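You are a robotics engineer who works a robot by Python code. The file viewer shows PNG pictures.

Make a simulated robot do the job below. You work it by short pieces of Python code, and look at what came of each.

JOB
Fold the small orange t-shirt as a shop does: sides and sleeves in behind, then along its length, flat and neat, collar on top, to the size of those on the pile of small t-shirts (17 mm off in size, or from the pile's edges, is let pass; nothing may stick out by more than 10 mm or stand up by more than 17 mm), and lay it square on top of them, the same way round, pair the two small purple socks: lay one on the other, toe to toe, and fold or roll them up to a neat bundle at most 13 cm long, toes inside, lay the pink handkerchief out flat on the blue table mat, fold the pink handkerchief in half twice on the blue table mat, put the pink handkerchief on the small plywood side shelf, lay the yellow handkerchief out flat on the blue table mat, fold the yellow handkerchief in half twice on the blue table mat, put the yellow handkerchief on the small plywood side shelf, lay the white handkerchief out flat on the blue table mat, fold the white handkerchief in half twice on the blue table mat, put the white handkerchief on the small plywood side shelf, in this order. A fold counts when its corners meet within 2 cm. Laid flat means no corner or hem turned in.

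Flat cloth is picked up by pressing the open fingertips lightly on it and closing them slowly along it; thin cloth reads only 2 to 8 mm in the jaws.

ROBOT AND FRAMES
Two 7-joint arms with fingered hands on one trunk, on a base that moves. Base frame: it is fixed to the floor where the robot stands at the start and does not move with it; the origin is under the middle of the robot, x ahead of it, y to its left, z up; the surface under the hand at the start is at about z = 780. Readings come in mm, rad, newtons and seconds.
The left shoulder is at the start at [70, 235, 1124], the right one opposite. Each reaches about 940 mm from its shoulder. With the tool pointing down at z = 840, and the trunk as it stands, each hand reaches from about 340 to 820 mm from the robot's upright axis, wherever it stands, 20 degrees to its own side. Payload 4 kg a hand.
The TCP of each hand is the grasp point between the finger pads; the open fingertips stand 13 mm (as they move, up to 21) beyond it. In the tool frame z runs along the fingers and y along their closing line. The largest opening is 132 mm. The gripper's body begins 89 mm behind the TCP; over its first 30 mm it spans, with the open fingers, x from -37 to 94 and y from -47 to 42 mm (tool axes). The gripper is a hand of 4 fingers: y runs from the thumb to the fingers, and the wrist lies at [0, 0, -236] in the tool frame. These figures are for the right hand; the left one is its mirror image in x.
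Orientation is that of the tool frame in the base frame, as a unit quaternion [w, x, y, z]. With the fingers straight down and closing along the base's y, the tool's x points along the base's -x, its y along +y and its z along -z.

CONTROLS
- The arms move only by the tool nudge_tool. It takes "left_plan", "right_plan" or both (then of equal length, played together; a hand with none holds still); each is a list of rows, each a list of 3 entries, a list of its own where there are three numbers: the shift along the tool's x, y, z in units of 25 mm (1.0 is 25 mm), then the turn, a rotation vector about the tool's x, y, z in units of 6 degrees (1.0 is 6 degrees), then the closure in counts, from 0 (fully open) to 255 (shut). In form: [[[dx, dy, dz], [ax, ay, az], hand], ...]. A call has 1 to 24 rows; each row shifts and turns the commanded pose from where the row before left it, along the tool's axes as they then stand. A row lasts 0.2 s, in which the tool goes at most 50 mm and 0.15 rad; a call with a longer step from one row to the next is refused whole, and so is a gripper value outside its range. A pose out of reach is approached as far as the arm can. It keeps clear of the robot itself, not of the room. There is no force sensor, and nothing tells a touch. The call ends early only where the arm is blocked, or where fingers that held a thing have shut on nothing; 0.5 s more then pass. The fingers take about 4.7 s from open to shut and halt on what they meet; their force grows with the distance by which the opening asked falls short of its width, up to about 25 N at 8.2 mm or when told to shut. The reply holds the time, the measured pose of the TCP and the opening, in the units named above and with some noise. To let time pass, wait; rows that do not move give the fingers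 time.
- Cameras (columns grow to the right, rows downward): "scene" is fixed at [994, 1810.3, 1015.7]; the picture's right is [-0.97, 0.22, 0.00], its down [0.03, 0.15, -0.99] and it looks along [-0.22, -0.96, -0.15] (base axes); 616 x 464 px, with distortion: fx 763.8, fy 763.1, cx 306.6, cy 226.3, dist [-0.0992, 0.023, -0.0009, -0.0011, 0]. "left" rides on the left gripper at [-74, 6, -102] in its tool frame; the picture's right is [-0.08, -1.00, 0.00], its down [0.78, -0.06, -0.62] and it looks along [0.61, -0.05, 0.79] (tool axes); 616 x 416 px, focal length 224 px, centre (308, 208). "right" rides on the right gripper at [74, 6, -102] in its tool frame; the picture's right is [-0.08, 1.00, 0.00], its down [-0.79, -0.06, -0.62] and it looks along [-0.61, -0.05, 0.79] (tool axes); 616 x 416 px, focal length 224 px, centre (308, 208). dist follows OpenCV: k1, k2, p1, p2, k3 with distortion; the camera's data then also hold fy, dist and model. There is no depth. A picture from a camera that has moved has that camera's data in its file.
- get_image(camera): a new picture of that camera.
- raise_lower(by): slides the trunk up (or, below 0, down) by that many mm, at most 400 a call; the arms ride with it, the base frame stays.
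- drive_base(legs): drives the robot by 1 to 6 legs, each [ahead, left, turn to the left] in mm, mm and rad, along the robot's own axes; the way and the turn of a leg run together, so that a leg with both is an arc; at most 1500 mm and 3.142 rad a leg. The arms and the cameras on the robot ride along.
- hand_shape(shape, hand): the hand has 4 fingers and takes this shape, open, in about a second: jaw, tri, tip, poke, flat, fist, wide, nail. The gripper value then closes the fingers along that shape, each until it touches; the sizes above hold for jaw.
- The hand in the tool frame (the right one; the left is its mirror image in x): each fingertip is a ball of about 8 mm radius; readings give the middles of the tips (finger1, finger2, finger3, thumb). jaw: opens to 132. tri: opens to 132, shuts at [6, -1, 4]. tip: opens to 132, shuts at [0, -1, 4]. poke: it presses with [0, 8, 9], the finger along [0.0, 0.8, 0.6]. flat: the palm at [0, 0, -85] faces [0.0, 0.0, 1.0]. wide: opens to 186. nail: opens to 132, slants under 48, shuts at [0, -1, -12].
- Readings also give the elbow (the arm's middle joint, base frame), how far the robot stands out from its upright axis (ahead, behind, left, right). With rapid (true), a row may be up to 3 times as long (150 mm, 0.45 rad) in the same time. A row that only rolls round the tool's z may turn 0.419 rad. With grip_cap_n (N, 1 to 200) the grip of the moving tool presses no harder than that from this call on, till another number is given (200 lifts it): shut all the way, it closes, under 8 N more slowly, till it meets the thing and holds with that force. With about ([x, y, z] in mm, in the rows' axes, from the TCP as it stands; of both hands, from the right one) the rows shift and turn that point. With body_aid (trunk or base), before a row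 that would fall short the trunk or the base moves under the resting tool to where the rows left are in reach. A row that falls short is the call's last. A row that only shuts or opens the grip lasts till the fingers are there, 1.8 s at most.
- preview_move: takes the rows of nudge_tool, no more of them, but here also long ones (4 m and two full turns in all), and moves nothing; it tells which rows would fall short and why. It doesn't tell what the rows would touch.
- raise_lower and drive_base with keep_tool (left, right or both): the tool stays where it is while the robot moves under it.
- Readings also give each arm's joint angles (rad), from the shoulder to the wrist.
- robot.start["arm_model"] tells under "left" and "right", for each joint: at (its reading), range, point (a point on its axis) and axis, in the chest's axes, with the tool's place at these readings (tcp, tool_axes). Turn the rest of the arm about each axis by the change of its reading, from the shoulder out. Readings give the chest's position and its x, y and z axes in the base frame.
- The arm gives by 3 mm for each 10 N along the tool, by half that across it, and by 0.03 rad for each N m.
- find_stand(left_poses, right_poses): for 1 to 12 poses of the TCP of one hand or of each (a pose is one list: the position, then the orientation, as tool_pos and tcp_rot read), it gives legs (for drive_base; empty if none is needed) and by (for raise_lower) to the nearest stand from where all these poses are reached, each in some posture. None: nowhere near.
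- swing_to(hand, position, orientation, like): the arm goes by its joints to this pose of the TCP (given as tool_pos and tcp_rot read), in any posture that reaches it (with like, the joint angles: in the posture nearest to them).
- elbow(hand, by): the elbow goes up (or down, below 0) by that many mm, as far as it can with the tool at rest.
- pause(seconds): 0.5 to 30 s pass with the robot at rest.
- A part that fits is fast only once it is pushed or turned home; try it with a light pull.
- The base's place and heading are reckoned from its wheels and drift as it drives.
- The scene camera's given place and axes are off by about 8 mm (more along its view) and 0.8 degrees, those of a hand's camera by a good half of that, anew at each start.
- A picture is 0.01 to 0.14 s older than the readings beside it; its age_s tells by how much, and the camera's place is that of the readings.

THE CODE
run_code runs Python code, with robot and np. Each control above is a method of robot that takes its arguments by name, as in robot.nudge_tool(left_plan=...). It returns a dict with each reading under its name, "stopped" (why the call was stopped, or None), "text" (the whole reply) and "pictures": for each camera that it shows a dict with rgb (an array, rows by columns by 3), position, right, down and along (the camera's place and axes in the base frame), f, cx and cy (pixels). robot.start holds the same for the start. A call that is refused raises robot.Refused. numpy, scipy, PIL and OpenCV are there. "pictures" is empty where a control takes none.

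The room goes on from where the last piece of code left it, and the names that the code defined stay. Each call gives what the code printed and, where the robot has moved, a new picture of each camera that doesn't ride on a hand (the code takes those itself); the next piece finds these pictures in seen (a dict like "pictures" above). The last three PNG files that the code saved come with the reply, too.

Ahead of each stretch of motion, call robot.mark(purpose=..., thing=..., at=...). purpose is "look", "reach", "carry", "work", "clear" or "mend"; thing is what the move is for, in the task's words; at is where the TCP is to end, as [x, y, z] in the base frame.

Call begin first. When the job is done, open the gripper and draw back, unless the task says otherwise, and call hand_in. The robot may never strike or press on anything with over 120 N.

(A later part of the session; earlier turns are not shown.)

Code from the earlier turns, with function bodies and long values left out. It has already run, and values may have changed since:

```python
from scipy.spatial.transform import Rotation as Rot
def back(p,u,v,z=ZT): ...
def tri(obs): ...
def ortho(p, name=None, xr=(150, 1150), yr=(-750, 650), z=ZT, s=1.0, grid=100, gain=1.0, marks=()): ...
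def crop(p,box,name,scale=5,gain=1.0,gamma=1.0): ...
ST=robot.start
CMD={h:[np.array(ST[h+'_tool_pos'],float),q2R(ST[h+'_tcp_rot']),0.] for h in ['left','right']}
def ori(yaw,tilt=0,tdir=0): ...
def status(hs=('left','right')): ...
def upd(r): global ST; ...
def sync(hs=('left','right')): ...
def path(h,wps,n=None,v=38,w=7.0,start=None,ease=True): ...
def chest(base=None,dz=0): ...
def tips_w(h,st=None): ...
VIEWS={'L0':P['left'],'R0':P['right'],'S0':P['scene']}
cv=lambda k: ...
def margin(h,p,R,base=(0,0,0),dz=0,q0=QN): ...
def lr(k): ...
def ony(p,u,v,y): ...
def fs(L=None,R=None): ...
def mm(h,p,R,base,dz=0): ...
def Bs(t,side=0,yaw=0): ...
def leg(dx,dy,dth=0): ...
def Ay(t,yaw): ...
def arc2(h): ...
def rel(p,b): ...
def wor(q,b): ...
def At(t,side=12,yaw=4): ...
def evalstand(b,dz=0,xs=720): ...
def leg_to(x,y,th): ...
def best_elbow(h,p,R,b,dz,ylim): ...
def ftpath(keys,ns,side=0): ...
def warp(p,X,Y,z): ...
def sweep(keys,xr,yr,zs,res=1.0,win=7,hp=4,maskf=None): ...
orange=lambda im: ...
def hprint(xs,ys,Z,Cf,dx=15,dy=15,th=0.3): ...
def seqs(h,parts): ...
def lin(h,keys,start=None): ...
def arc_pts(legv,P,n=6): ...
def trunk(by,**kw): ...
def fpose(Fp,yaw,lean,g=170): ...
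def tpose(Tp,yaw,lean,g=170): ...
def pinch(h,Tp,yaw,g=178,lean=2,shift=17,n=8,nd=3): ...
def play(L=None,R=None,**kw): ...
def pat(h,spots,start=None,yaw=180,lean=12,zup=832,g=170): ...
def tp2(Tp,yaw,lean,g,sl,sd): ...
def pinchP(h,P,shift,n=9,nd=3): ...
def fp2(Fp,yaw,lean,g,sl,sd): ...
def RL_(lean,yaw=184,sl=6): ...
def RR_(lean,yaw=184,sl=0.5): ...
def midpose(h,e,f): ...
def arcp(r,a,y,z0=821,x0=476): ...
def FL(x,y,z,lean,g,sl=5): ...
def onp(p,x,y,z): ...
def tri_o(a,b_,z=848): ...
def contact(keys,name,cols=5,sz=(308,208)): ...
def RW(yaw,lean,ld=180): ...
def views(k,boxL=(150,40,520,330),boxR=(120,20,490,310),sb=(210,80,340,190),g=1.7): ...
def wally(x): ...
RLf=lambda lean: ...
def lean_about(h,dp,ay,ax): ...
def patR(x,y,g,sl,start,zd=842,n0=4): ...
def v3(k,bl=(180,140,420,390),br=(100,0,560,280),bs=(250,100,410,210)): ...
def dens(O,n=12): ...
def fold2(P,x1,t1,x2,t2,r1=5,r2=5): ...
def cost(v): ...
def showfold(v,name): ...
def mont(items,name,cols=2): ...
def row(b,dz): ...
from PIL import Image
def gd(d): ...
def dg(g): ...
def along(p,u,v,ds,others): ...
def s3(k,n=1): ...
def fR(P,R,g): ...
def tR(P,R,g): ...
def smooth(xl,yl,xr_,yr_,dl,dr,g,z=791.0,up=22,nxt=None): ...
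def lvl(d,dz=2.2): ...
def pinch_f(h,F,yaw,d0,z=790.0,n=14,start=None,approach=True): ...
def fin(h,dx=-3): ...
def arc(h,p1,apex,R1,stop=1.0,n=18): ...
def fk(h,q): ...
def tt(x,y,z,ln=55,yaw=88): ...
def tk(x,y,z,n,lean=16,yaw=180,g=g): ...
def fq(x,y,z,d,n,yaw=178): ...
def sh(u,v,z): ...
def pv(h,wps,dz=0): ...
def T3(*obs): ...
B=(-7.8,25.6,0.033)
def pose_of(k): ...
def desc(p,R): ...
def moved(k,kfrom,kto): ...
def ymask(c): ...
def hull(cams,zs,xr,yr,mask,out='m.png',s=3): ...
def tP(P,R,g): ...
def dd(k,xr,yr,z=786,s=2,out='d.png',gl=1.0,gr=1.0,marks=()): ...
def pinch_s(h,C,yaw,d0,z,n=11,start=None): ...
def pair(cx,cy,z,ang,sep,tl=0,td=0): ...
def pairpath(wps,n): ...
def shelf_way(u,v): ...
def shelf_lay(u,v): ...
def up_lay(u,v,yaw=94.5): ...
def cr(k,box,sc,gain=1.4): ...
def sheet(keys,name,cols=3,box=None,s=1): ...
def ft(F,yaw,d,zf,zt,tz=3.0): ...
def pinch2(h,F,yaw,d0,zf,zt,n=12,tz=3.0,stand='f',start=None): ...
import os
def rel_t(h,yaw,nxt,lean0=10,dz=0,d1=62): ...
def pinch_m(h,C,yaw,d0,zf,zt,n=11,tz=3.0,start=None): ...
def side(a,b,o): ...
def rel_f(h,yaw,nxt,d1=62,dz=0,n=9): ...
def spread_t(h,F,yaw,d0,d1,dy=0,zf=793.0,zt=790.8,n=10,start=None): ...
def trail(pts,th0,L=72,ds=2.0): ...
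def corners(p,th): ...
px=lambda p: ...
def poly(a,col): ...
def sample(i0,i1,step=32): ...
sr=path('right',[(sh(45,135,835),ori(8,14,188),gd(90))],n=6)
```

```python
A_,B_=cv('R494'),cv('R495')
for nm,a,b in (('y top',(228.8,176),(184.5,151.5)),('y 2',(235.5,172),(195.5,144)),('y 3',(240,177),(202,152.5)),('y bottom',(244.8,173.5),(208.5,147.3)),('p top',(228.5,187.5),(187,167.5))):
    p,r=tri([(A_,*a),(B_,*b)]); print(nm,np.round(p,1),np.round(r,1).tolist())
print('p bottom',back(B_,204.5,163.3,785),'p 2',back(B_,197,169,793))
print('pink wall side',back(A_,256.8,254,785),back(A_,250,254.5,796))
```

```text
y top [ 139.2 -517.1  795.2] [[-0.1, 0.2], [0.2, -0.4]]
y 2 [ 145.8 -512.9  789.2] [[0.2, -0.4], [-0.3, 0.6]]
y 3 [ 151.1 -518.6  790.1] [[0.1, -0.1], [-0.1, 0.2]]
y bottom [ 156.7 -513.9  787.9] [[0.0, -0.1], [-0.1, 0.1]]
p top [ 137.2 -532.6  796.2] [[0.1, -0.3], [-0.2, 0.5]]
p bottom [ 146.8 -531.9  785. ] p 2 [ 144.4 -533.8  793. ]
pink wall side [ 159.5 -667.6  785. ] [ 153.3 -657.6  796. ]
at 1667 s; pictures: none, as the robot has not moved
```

```python
g=gd(70); p0=(112,-490); p1=(124,-488.5)
a=fpose((*p0,822),4.5,6,g)
keys=[fpose((*p0,803),4.5,6,g)+(2,),fpose((*p0,794.5),4.5,6,g)+(2,),fpose((*p1,794.5),4.5,6,g)+(4,),fpose((*p1,822),4.5,6,g)+(3,)]
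s=path('right',[(sh(130,125,850),ori(5,3,188),g),a],n=8)+lin('right',keys,start=a)
s+=path('right',[(sh(130,125,850),ori(6,3,188),gd(90)),(sh(45,130,850),ori(8,14,188),gd(90))],n=8,start=keys[-1][:3])
robot.mark(purpose='work',thing='yellow handkerchief',at=[90,-491,802])
play(R=s); s3('496',3); crop(VIEWS['R496'],(60,0,280,260),'b.png',scale=5,gain=1.1); ortho(cv('R496'),'a.png',z=789,xr=(-20,220),yr=(-700,-360),s=3,grid=50);
```

```text
right pos [ 251.6 -503.1  848.7] err [-0.7 -0.5 -1.3] rot err deg [-0.1 -0.2 -0.1] w 72.1 g 115.90909090909092 
   q [0.407, 1.602, -1.105, 1.866, -1.119, -0.133, 1.716] elbow [102.9, -553.0, 1336.1] 
   tips [[23.1, 44.2, 4.8], [0.4, 43.9, 6.3], [-23.4, 43.5, 5.2], [-0.4, -44.9, 3.8]]
t 1673.2 base [-7.8, 25.6, 0.033] chest [10.3, 27.1, 1346.7] stopped None
at 1673 s; pictures: scene, b.png, a.png
```

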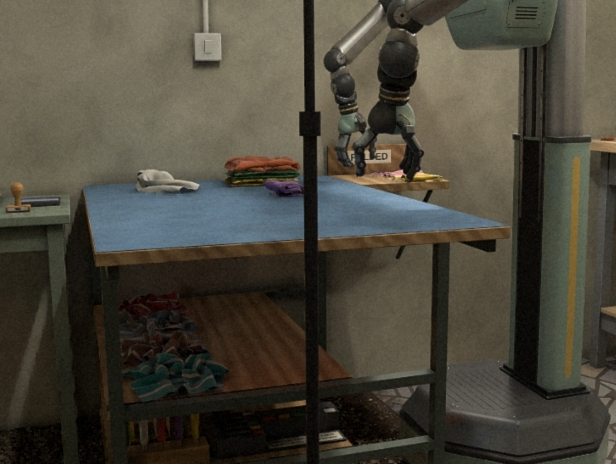

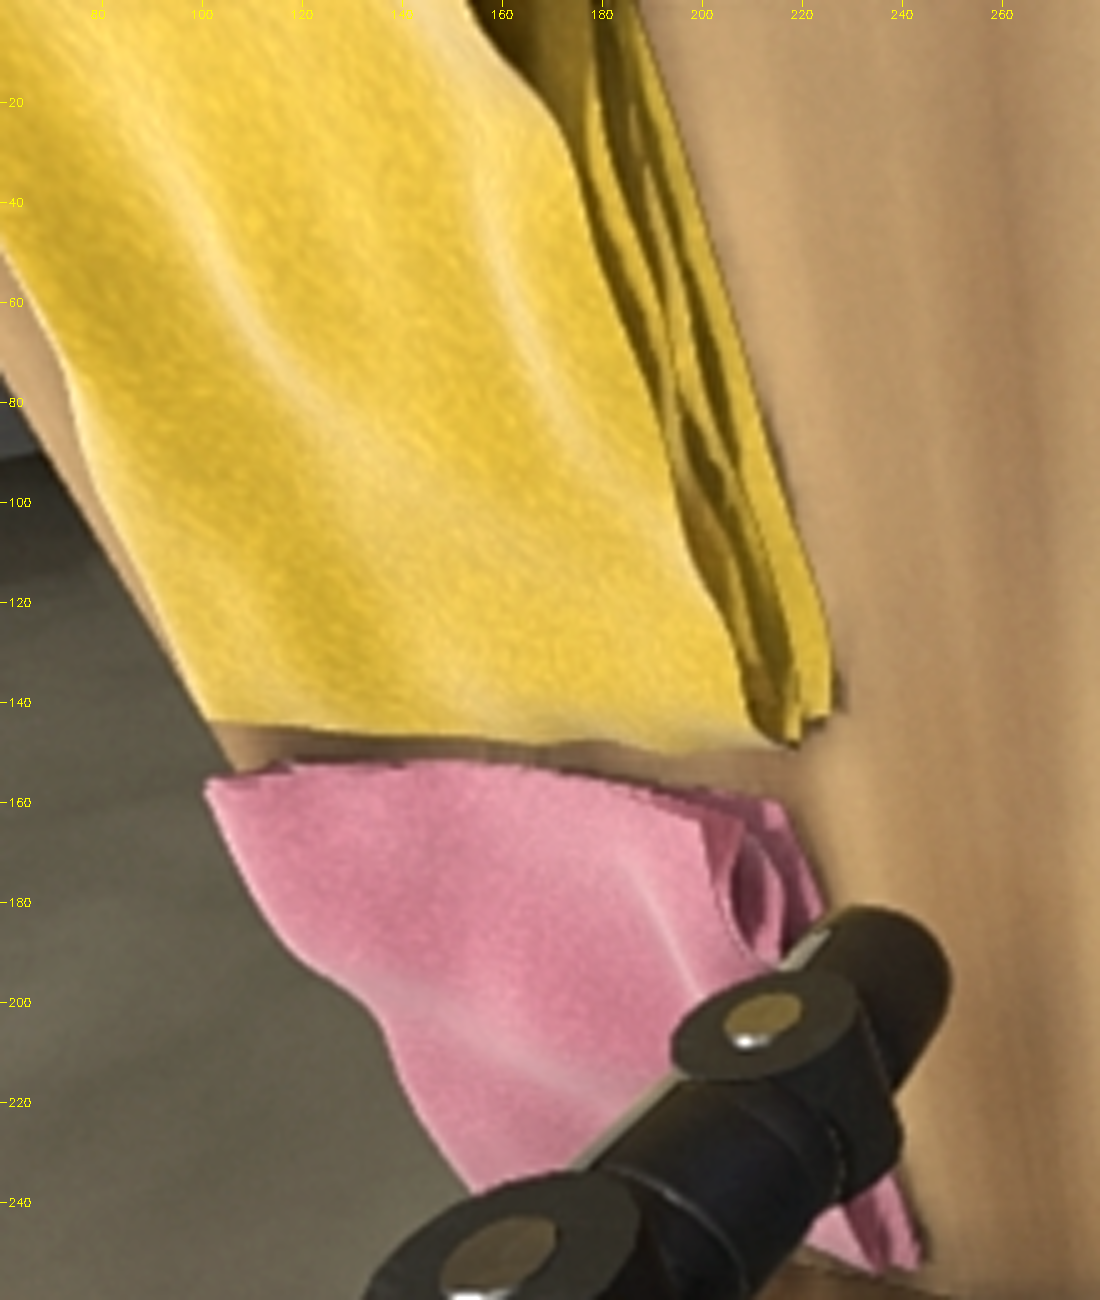

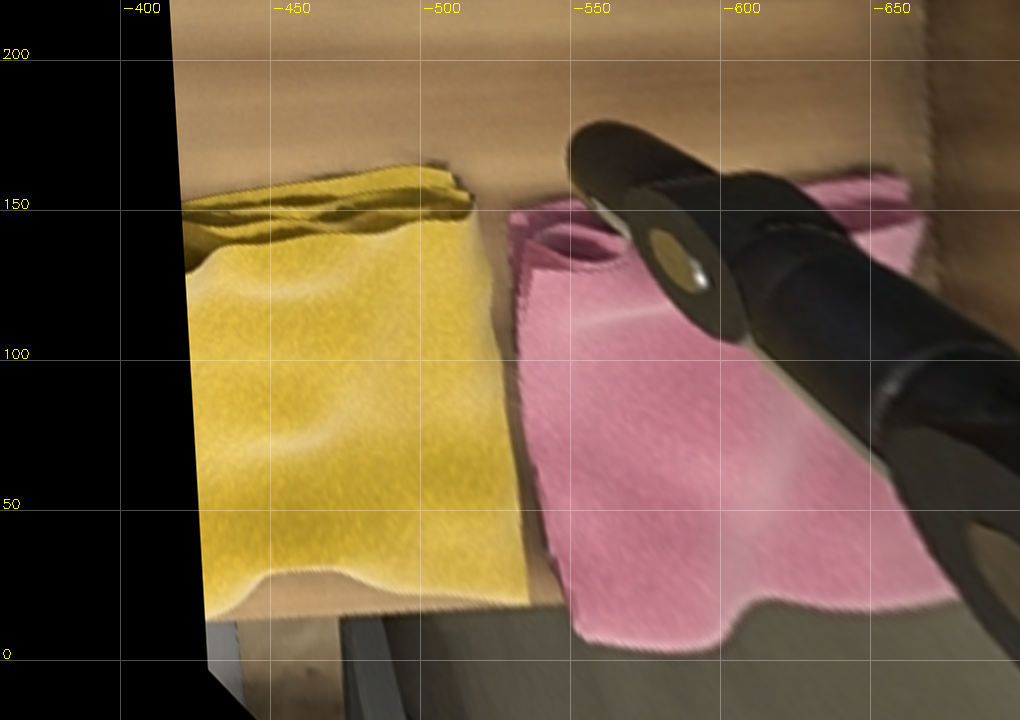

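```python
wr=[((290,-470,940),ori(30),gd(70)),((400,-400,1040),ori(110),gd(70)),((540,-350,1115),ori(200,12,0),gd(70))]
wl=[((520,360,1080),ori(180,25,270),gd(70))]
print(pv('right',wr))
sr=path('right',wr,n=24,w=8.2); sl=path('left',wl,n=12)
robot.mark(purpose='reach',thing='white handkerchief',at=[800,-450,800])
play(L=sl,R=sr); trunk(-150)
r=robot.hand_shape(shape='tip',hand='right'); upd(r); sync(); status(); print(ST['right_shape'],ST['right_width'])
```

```text
every row is in reach
left pos [ 520.6  358.5 1080.7] err [ 0.6 -1.5  0.7] rot err deg [ 0.3  0.1 -0.3] w 51.8 g 154.54545454545456 
   q [1.918, 1.096, -1.96, 1.679, -1.227, 0.508, -0.97] elbow [222.9, 566.0, 1397.9] 
   tips [[-23.5, 33.8, 4.9], [0.5, 34.3, 5.4], [23.0, 34.3, 4.8], [-0.2, -35.1, 2.8]]
right pos [ 538.9 -351.  1114.6] err [-1.1 -1.  -0.4] rot err deg [ 0.  -0.2  0.1] w 51.4 g 154.54545454545456 
   q [-0.475, 2.269, 0.283, 1.993, -0.881, 0.26, -1.023] elbow [211.8, -461.9, 1536.9] 
   tips [[23.4, 34.6, 5.3], [-0.7, 34.4, 3.9], [-23.2, 34.2, 5.0], [0.6, -34.9, 3.2]]
t 1684.0 base [-7.7, 25.6, 0.033] chest [11.4, 27.6, 1347.2] stopped None
None [9.1, 27.5, 1197.3] [-675.0, 265.0]
left pos [520.4 358.7 930.9] err [0. 0. 0.] rot err deg [0. 0. 0.] w 51.8 g 154.54545454545456 
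   q [1.915, 1.091, -1.957, 1.67, -1.229, 0.51, -0.974] elbow [223.9, 564.9, 1247.9] 
   tips [[-23.5, 33.8, 4.9], [0.5, 34.3, 5.4], [23.0, 34.3, 4.8], [-0.2, -35.1, 2.8]]
right pos [ 538.6 -351.4  965. ] err [0. 0. 0.] rot err deg [0. 0. 0.] w 130.9 g 154.54545454545456 
   q [-0.482, 2.269, 0.29, 1.986, -0.883, 0.262, -1.023] elbow [213.2, -461.1, 1385.9] 
   tips [[23.5, 99.3, -8.9], [0.2, 71.4, 6.1], [-23.0, 97.9, -8.9], [0.5, -72.5, 5.2]]
t 1687.3 base [-7.8, 25.6, 0.033] chest [9.5, 27.6, 1197.3] stopped None
tip 130.9
at 1687 s; pictures: scene
```

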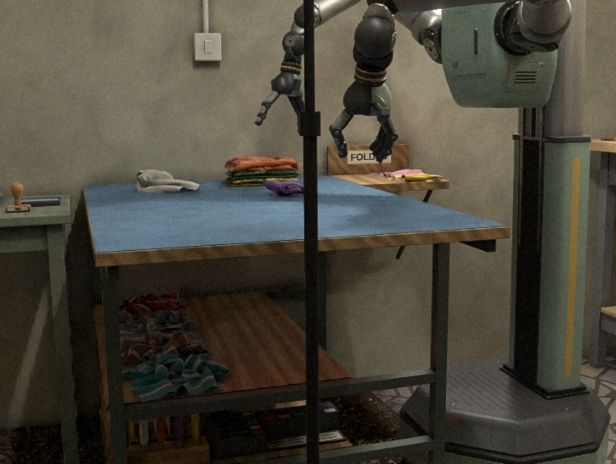

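```python
g=gd(66)
hov=((790,-440,880),ori(265,27,-5),g)
print(pv('right',[((660,-370,970),ori(240,22,-5),g),hov,((805,-460,797),ori(265,27,-5),g)]))
tgt=((690,-370,975),ori(250,24,-5))
m,qq,el=margin('right',*tgt,base=B); print(m,np.round(qq,2).tolist(),el)
m,q2,el=margin('right',(805,-460,797),ori(265,27,-5),base=B); print(m,np.round(q2,2).tolist(),el)
q0=np.array(ST['right_joint angles']); c,A=chest()
for f in np.linspace(0,1,9):
    t,Rr,pts=fk('right',q0+(qq-q0)*f); print(round(f,2),np.round(A@t+c),np.round(A@pts[3]+c),np.round(A@pts[5]+c))
```

```text
right hand would fall short: row 2, 3 (row 2: joint 1, 2 at its end (1 is at the shoulder); short by 28.0 mm and 0.07 rad; another posture of the arm reaches the last pose; with body_aid the robot looks for a place from which the 
0.3499999999993748 [2.12, 0.9, -2.22, 1.5, -1.06, 0.07, -2.17] [ 301.  -460.6 1298.6]
0.3224882253609498 [1.5, 0.55, -2.24, 0.49, -0.62, 0.41, -2.68] [ 393.2 -360.  1150.5]
0.0 [ 539. -351.  963.] [ 232. -461. 1384.] [ 488. -352. 1194.]
0.12 [ 525. -457.  982.] [ 158. -504. 1362.] [ 452. -455. 1207.]
0.25 [ 503. -509.  958.] [ 110. -534. 1310.] [ 418. -520. 1178.]
0.38 [ 502. -506.  911.] [ 100. -550. 1247.] [ 411. -541. 1126.]
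0.5 [ 527. -460.  870.] [ 126. -552. 1194.] [ 437. -521. 1079.]
0.62 [ 567. -397.  851.] [ 178. -541. 1168.] [ 484. -474. 1058.]
0.75 [ 610. -346.  860.] [ 238. -519. 1179.] [ 534. -420. 1072.]
0.88 [ 654. -332.  898.] [ 287. -490. 1226.] [ 576. -376. 1117.]
1.0 [ 696. -364.  975.] [ 307. -455. 1299.] [ 600. -356. 1191.]
at 1687 s; pictures: scene
```

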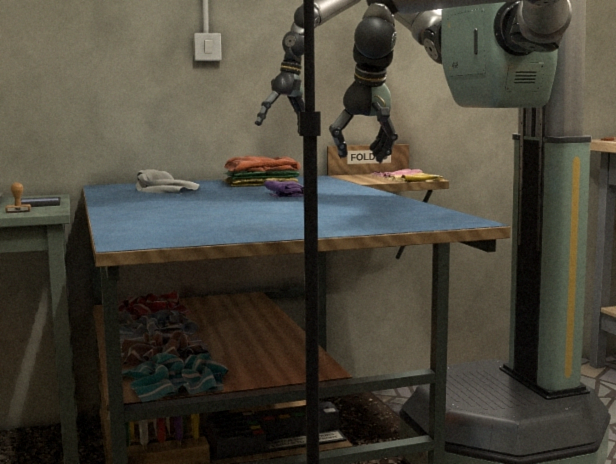

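```python
CMD['right'][2]=gd(66)
sr=path('right',[((560,-280,1035),ori(215,15,0),gd(66))],n=7)
play(R=sr,quiet=True)
tgt=((700,-330,1015),ori(250,24,-5))
m,qq,el=margin('right',*tgt,base=B); print(m,np.round(qq,2).tolist())
q_=tgt[1].as_quat()
r=robot.swing_to(hand='right',position=list(map(float,tgt[0])),orientation=[float(q_[3]),float(q_[0]),float(q_[1]),float(q_[2])],like=[float(x) for x in qq]); upd(r); sync(); status(); print(r['stopped'])
s3('497',2); lr('497')
```

```text
0.3500000000000001 [2.18, 0.8, -2.22, 1.49, -1.1, 0.13, -2.09]
left pos [520.2 359.1 930.8] err [0. 0. 0.] rot err deg [0. 0. 0.] w 51.8 g 154.54545454545456 
   q [1.922, 1.098, -1.963, 1.674, -1.22, 0.515, -0.976] elbow [222.1, 567.0, 1247.1] 
   tips [[-23.5, 33.8, 4.9], [0.5, 34.3, 5.4], [23.0, 34.3, 4.8], [-0.2, -35.1, 2.8]]
right pos [ 699.9 -329.9 1014.6] err [0. 0. 0.] rot err deg [0. 0. 0.] w 47.9 g 162.27272727272728 
   q [2.162, 0.84, -2.166, 1.508, -1.134, 0.096, -2.103] elbow [298.0, -439.0, 1321.1] 
   tips [[22.9, 102.7, -12.9], [-0.7, 30.6, 5.0], [-23.5, 100.9, -11.3], [-0.3, -32.7, 2.5]]
t 1696.2 base [-7.8, 25.6, 0.033] chest [9.9, 27.8, 1196.6] stopped None
None
at 1696 s; pictures: scene, lr.png
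```

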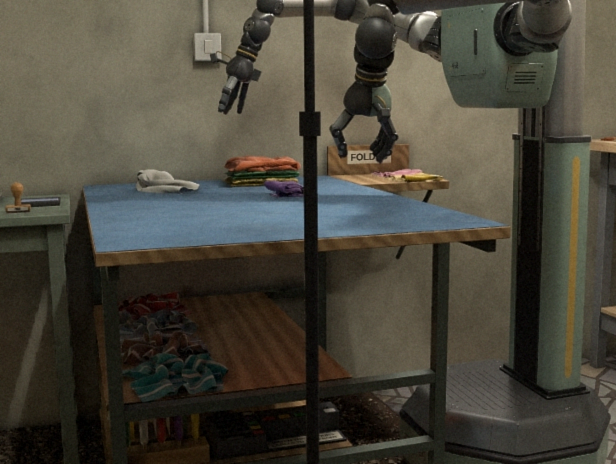

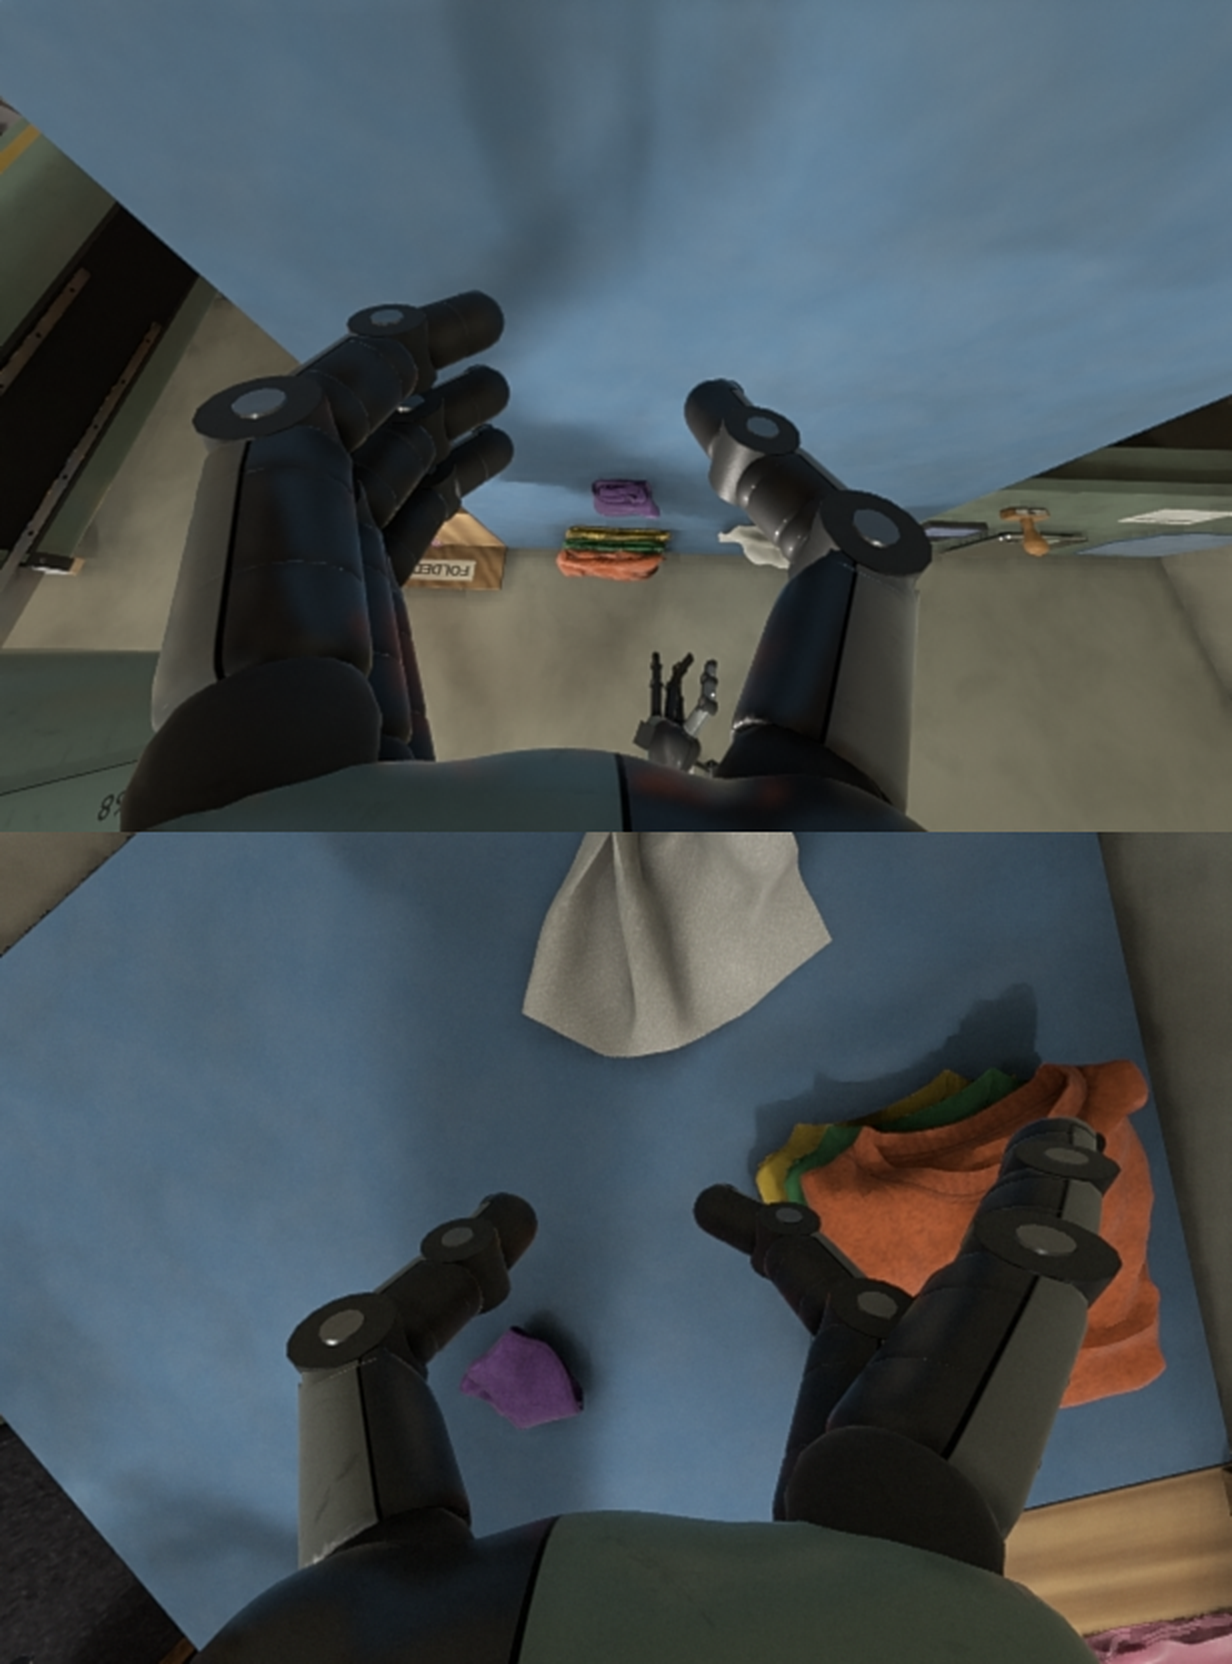

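```python
print(back(cv('R497'),415.5,54,785))
g=gd(66)
hov=((795,-462,850),ori(265,27,-5),g)
wps=[((760,-410,945),ori(260,26,-5),g),hov]
print(pv('right',wps))
play(R=path('right',wps,n=10)); s3('498',2); crop(VIEWS['R498'],(0,0,616,416),'b.png',scale=2); ortho(cv('R498'),'a.png',z=786,xr=(720,920),yr=(-560,-340),s=4,grid=50);
```

```text
[ 792.5 -492.9  785. ]
every row is in reach
right pos [ 795.5 -462.2  850.5] err [ 0.5 -0.2  0.5] rot err deg [0.3 0.1 0.1] w 47.9 g 162.27272727272728 
   q [1.682, 0.686, -2.257, 0.757, -0.689, 0.33, -2.676] elbow [363.0, -396.9, 1208.0] 
   tips [[22.9, 102.7, -12.9], [-0.7, 30.6, 5.0], [-23.5, 100.9, -11.3], [-0.3, -32.7, 2.5]]
t 1699.2 base [-7.8, 25.6, 0.033] chest [10.2, 27.6, 1197.4] stopped None
at 1699 s; pictures: scene, b.png, a.png
```

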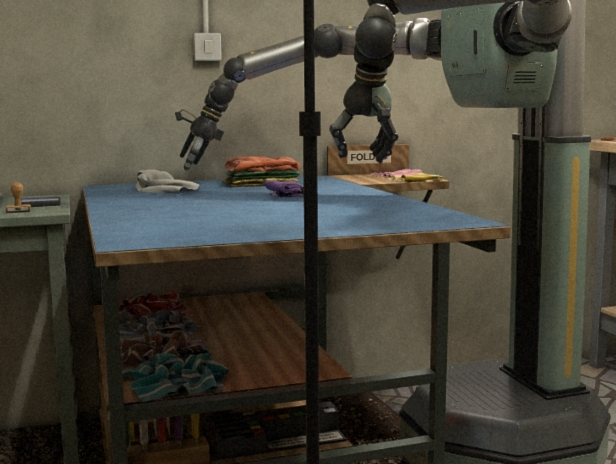

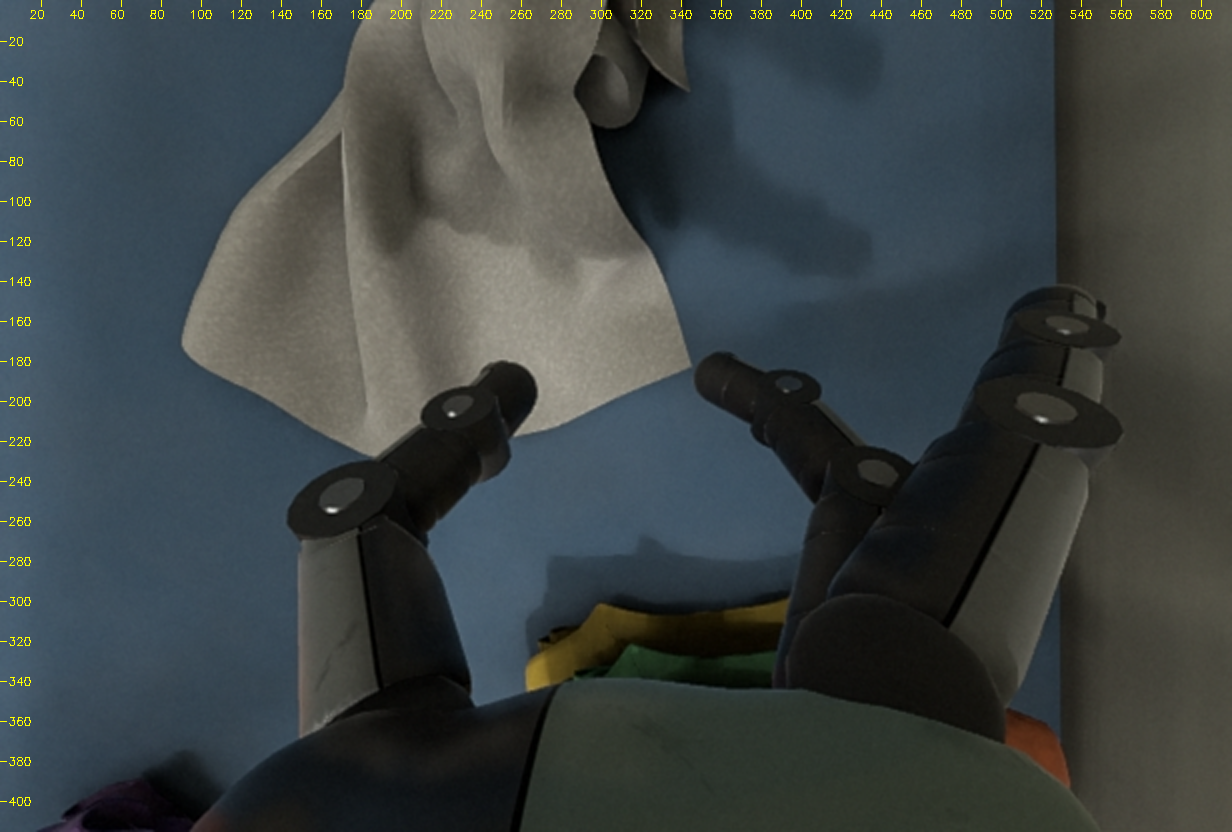

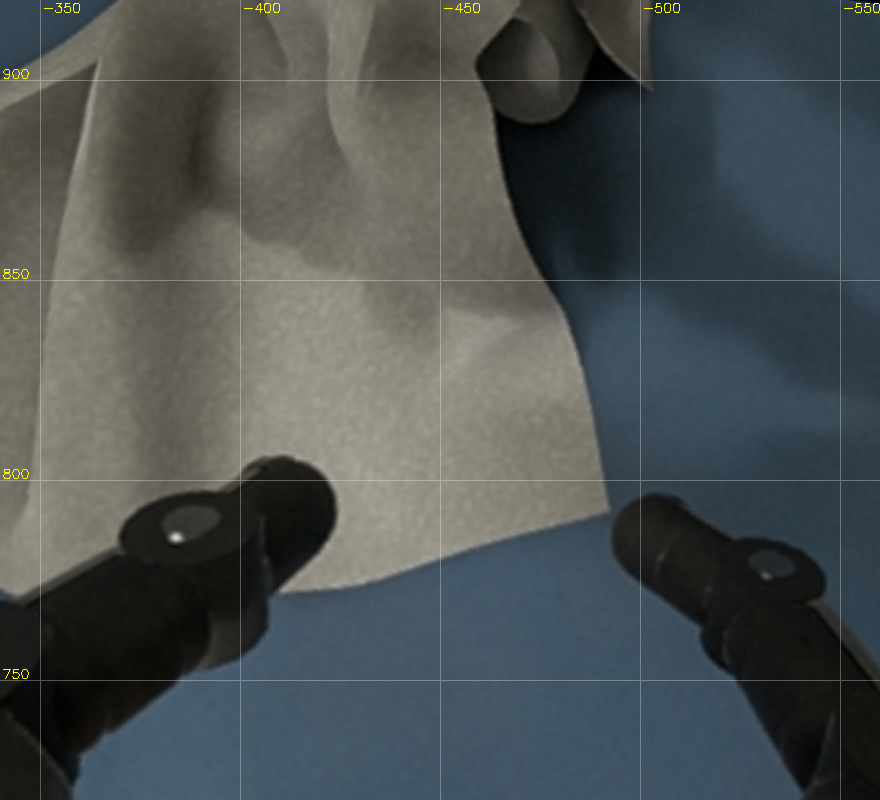

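```python
print(tri([(cv('R497'),415.5,54),(cv('R498'),345.3,183.3)]))
RA=ori(268,28,-2)
def tipk(T,d,R=RA): return (np.array(T,float)-R.apply([0,-d/2-0.7,4.0]),R,min(255,gd(d)))
T=np.array([808,-443,790.0]); d0=68
keys=[tipk(T+[0,0,20],d0)+(3,),tipk(T+[0,0,6],d0)+(2,),tipk(T,d0)+(2,),tipk(T,d0)+(1,)]
print(pv('right',[k[:3] for k in keys]))
play(R=lin('right',keys)); print(tips_w('right')); s3('499',1); crop(VIEWS['R499'],(150,60,480,330),'b.png',scale=3,gain=1.5)
```

```text
(array([ 792. , -491.9,  787.6]), [array([0., 0.]), array([-0., -0.])])
every row is in reach
right pos [ 806.6 -478.1  797.9] err [ 1.7 -0.5  4.4] rot err deg [0.2 0.5 0.2] w 50.8 g 158.4090909090909 
   q [1.513, 0.569, -2.416, 0.48, -0.447, 0.536, -2.587] elbow [378.8, -365.1, 1155.0] 
   tips [[22.9, 102.7, -12.9], [-0.2, 33.4, 5.2], [-23.5, 100.9, -11.3], [0.2, -35.2, 3.4]]
t 1701.3 base [-7.8, 25.6, 0.033] chest [9.0, 28.5, 1196.9] stopped None
[[ 817.6 -581.3  819.5]
 [ 807.8 -511.5  793.1]
 [ 777.3 -578.1  796.7]
 [ 809.5 -443.   795.1]]
at 1701 s; pictures: scene, b.png
```

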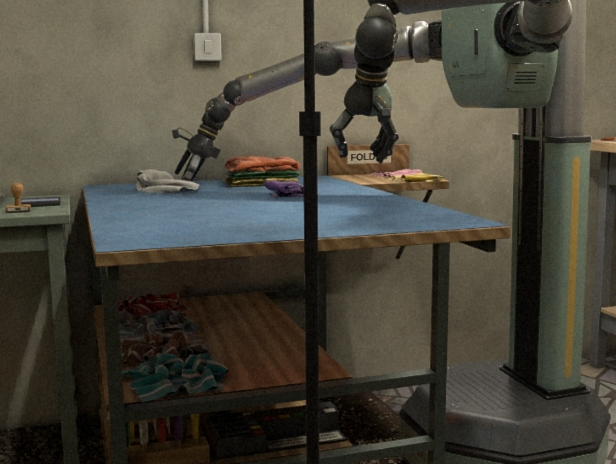

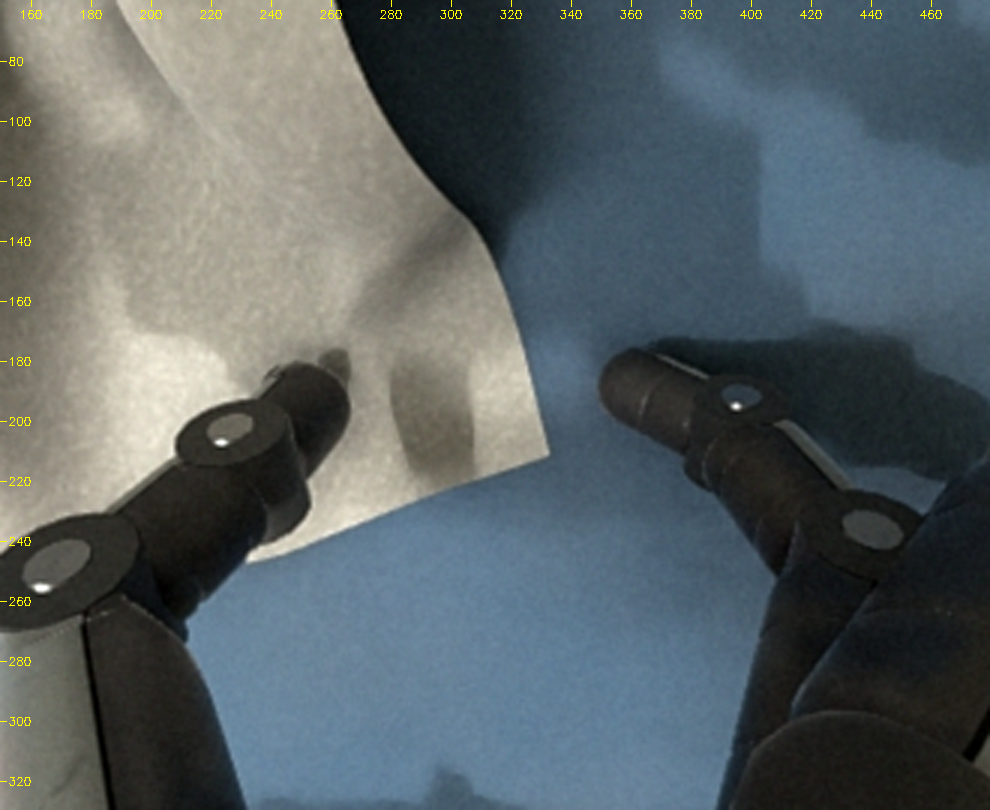

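```python
T=np.array([808,-443,790.5])
keys=[tipk(T,d,RA*Rot.from_rotvec([-np.arctan(1.6/max(d,26)),0,0]))+(1,) for d in np.linspace(66,18,14)]
keys.append(keys[-1][:3]+(3,))
play(R=lin('right',keys),grip_cap_n=11)
P=CMD['right'][0]
robot.mark(purpose='carry',thing='white handkerchief',at=[595,0,1185])
play(R=path('right',[(P+[0,2,20],RA,255),(P+[0,12,60],RA,255)],n=5)); s3('500',1); crop(VIEWS['R500'],(100,0,480,330),'b.png',scale=3,gain=1.5)
```

```text
right pos [ 805.8 -452.8  796.7] err [ 0.3 -0.4  2.1] rot err deg [0.1 0.5 0.1] w 6.6 g 255.0 
   q [1.571, 0.592, -2.334, 0.658, -0.565, 0.323, -2.618] elbow [378.0, -371.0, 1173.0] 
   tips [[22.9, 81.7, 3.0], [0.0, 6.8, 3.0], [-23.3, 82.8, 1.0], [0.4, -8.7, 0.4]]
t 1705.2 base [-7.7, 25.6, 0.033] chest [9.8, 27.8, 1195.9] stopped None
right pos [ 805.4 -440.   854.6] err [-0.1  0.4  0. ] rot err deg [0.1 0.3 0.1] w 0.0 g 255 
   q [1.716, 0.656, -2.33, 0.792, -0.63, 0.349, -2.639] elbow [367.0, -390.0, 1214.9] 
   tips [[23.4, 97.5, -7.7], [0.1, 4.5, 4.7], [-23.1, 95.9, -5.7], [0.1, -8.7, 2.2]]
t 1707.3 base [-7.8, 25.6, 0.033] chest [10.2, 27.5, 1195.9] stopped None
at 1707 s; pictures: scene, b.png
```

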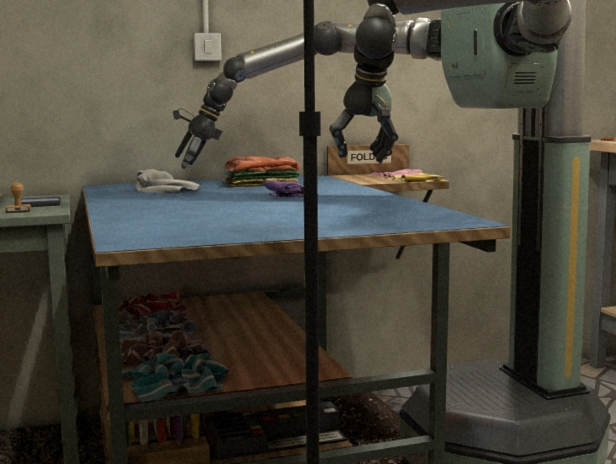

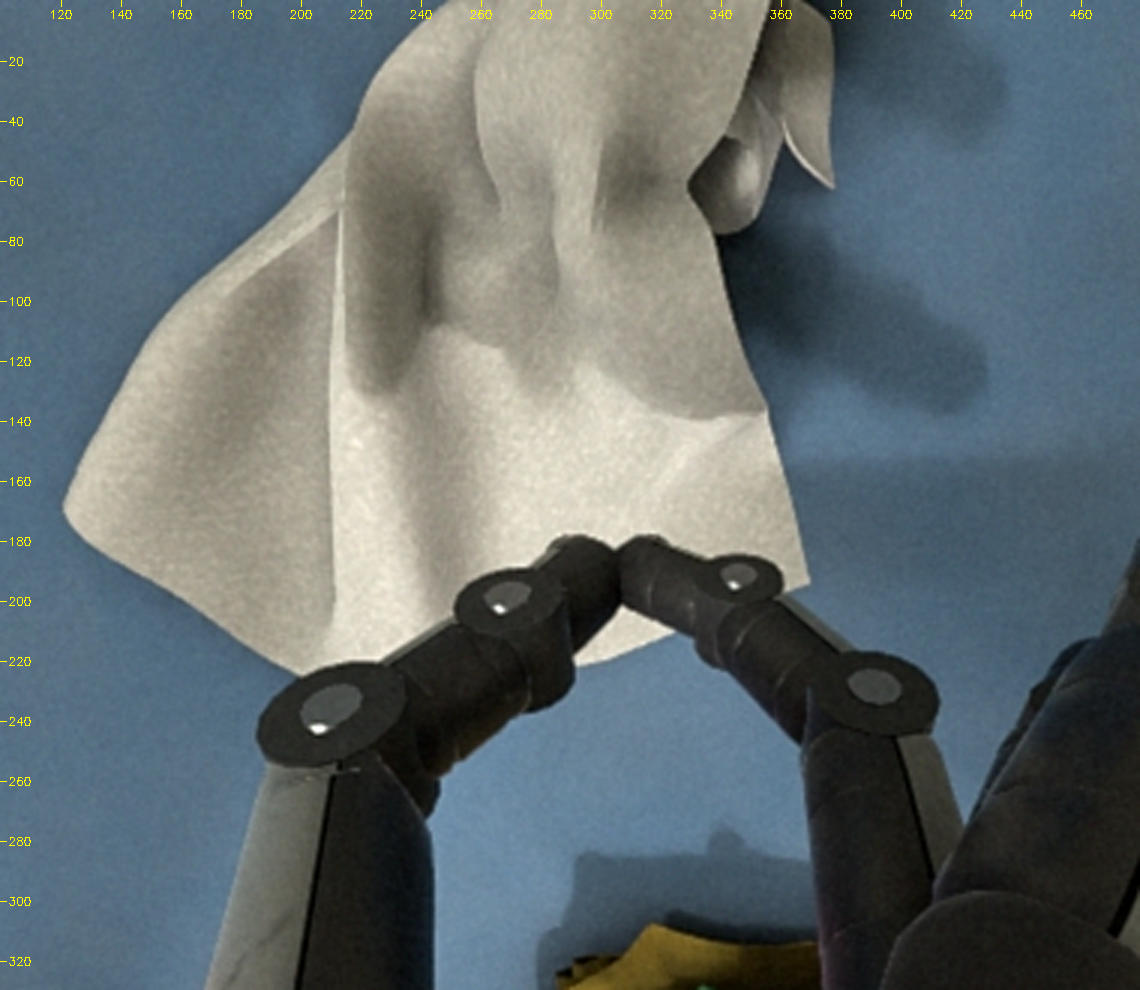

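```python
print(back(cv('R500'),369.5,194,787)); ortho(cv('R500'),'a.png',z=788,xr=(740,960),yr=(-540,-260),s=3.5,grid=50,gain=1.4)
for nm,a,b in (('side hem kink',(325,127),(354.5,136)),('hem top',(287,46),(329,62)),('ridge far',(170.5,66),(213,70)),('B roll',(90.5,172),(121,170)),('C corner',(344.5,45.5),(377.5,62.5))):
    p,r=tri([(cv('R498'),*a),(cv('R500'),*b)]); print(nm,np.round(p,1),np.round(r,1).tolist())
print(tri([(cv('R498'),90.5,172),(cv('R497'),262,91)]),tri([(cv('R498'),170.5,66),(cv('R497'),306,2)]))
```

```text
[ 792.7 -491.6  787. ]
side hem kink [ 841.9 -481.2  783.7] [[0.2, -1.9], [-0.4, 1.8]]
hem top [ 889.  -460.7  817.9] [[0.0, -0.2], [-0.1, 0.2]]
ridge far [ 892.8 -379.1  813.1] [[-0.3, -2.1], [0.0, 2.0]]
B roll [ 832.1 -279.7  794.6] [[0.0, -0.4], [-0.1, 0.3]]
C corner [ 901.  -504.6  777.8] [[0.1, -0.2], [-0.1, 0.2]]
(array([ 832. , -283. ,  798.3]), [array([-0.5, -0.5]), array([0.3, 0.3])]) (array([ 892.2, -379.5,  815.2]), [array([-1.4, -2.6]), array([0.6, 1.5])])
at 1707 s; pictures: a.png
```

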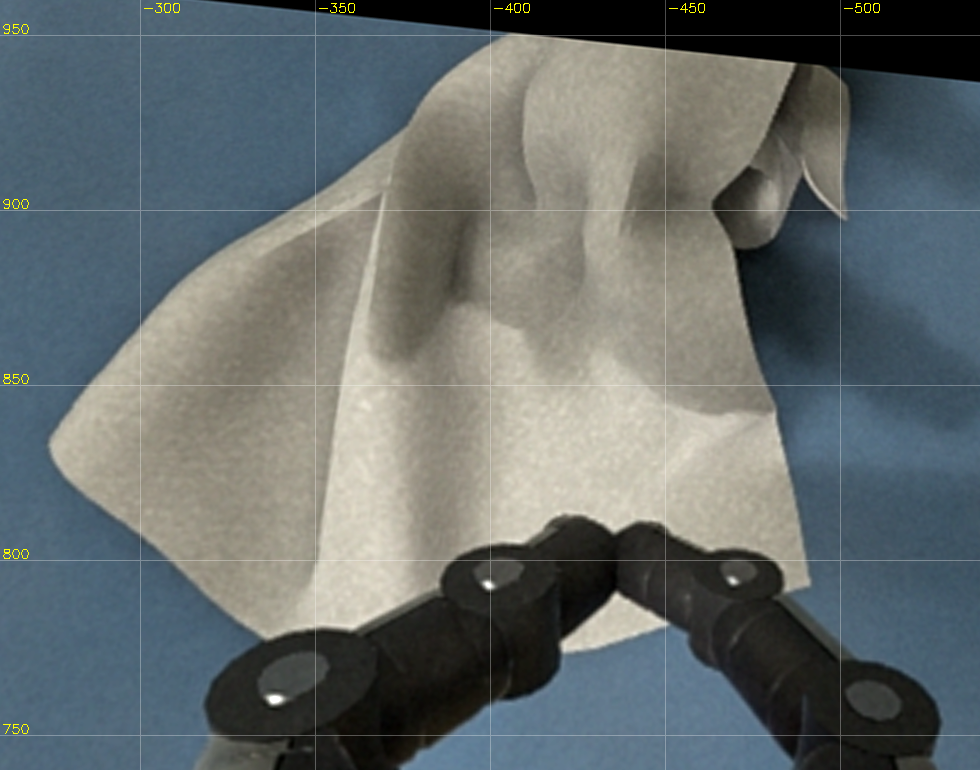

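```python
crop(VIEWS['S499'],(150,115,310,205),'a.png',scale=7,gain=1.5); crop(VIEWS['S497'],(150,115,310,205),'b.png',scale=7,gain=1.5); crop(VIEWS['S500'],(150,115,310,205),'c.png',scale=7,gain=1.5)
Image.fromarray(np.vstack([np.array(Image.open(f)) for f in ('a.png','b.png','c.png')])).save('a.png'); os.remove('b.png'); os.remove('c.png')
crop(VIEWS['R499'],(0,0,616,416),'e.png',scale=2,gain=1.4)
print(tri([(cv('R498'),345.3,183.3),(cv('R499'),333,211.5),(cv('R500'),369.5,194)]))
```

```text
(array([ 791.7, -492.7,  782.4]), [array([ 0. , -0.3]), array([-0. , -0.1]), array([-0. ,  0.4])])
at 1707 s; pictures: a.png, e.png
```

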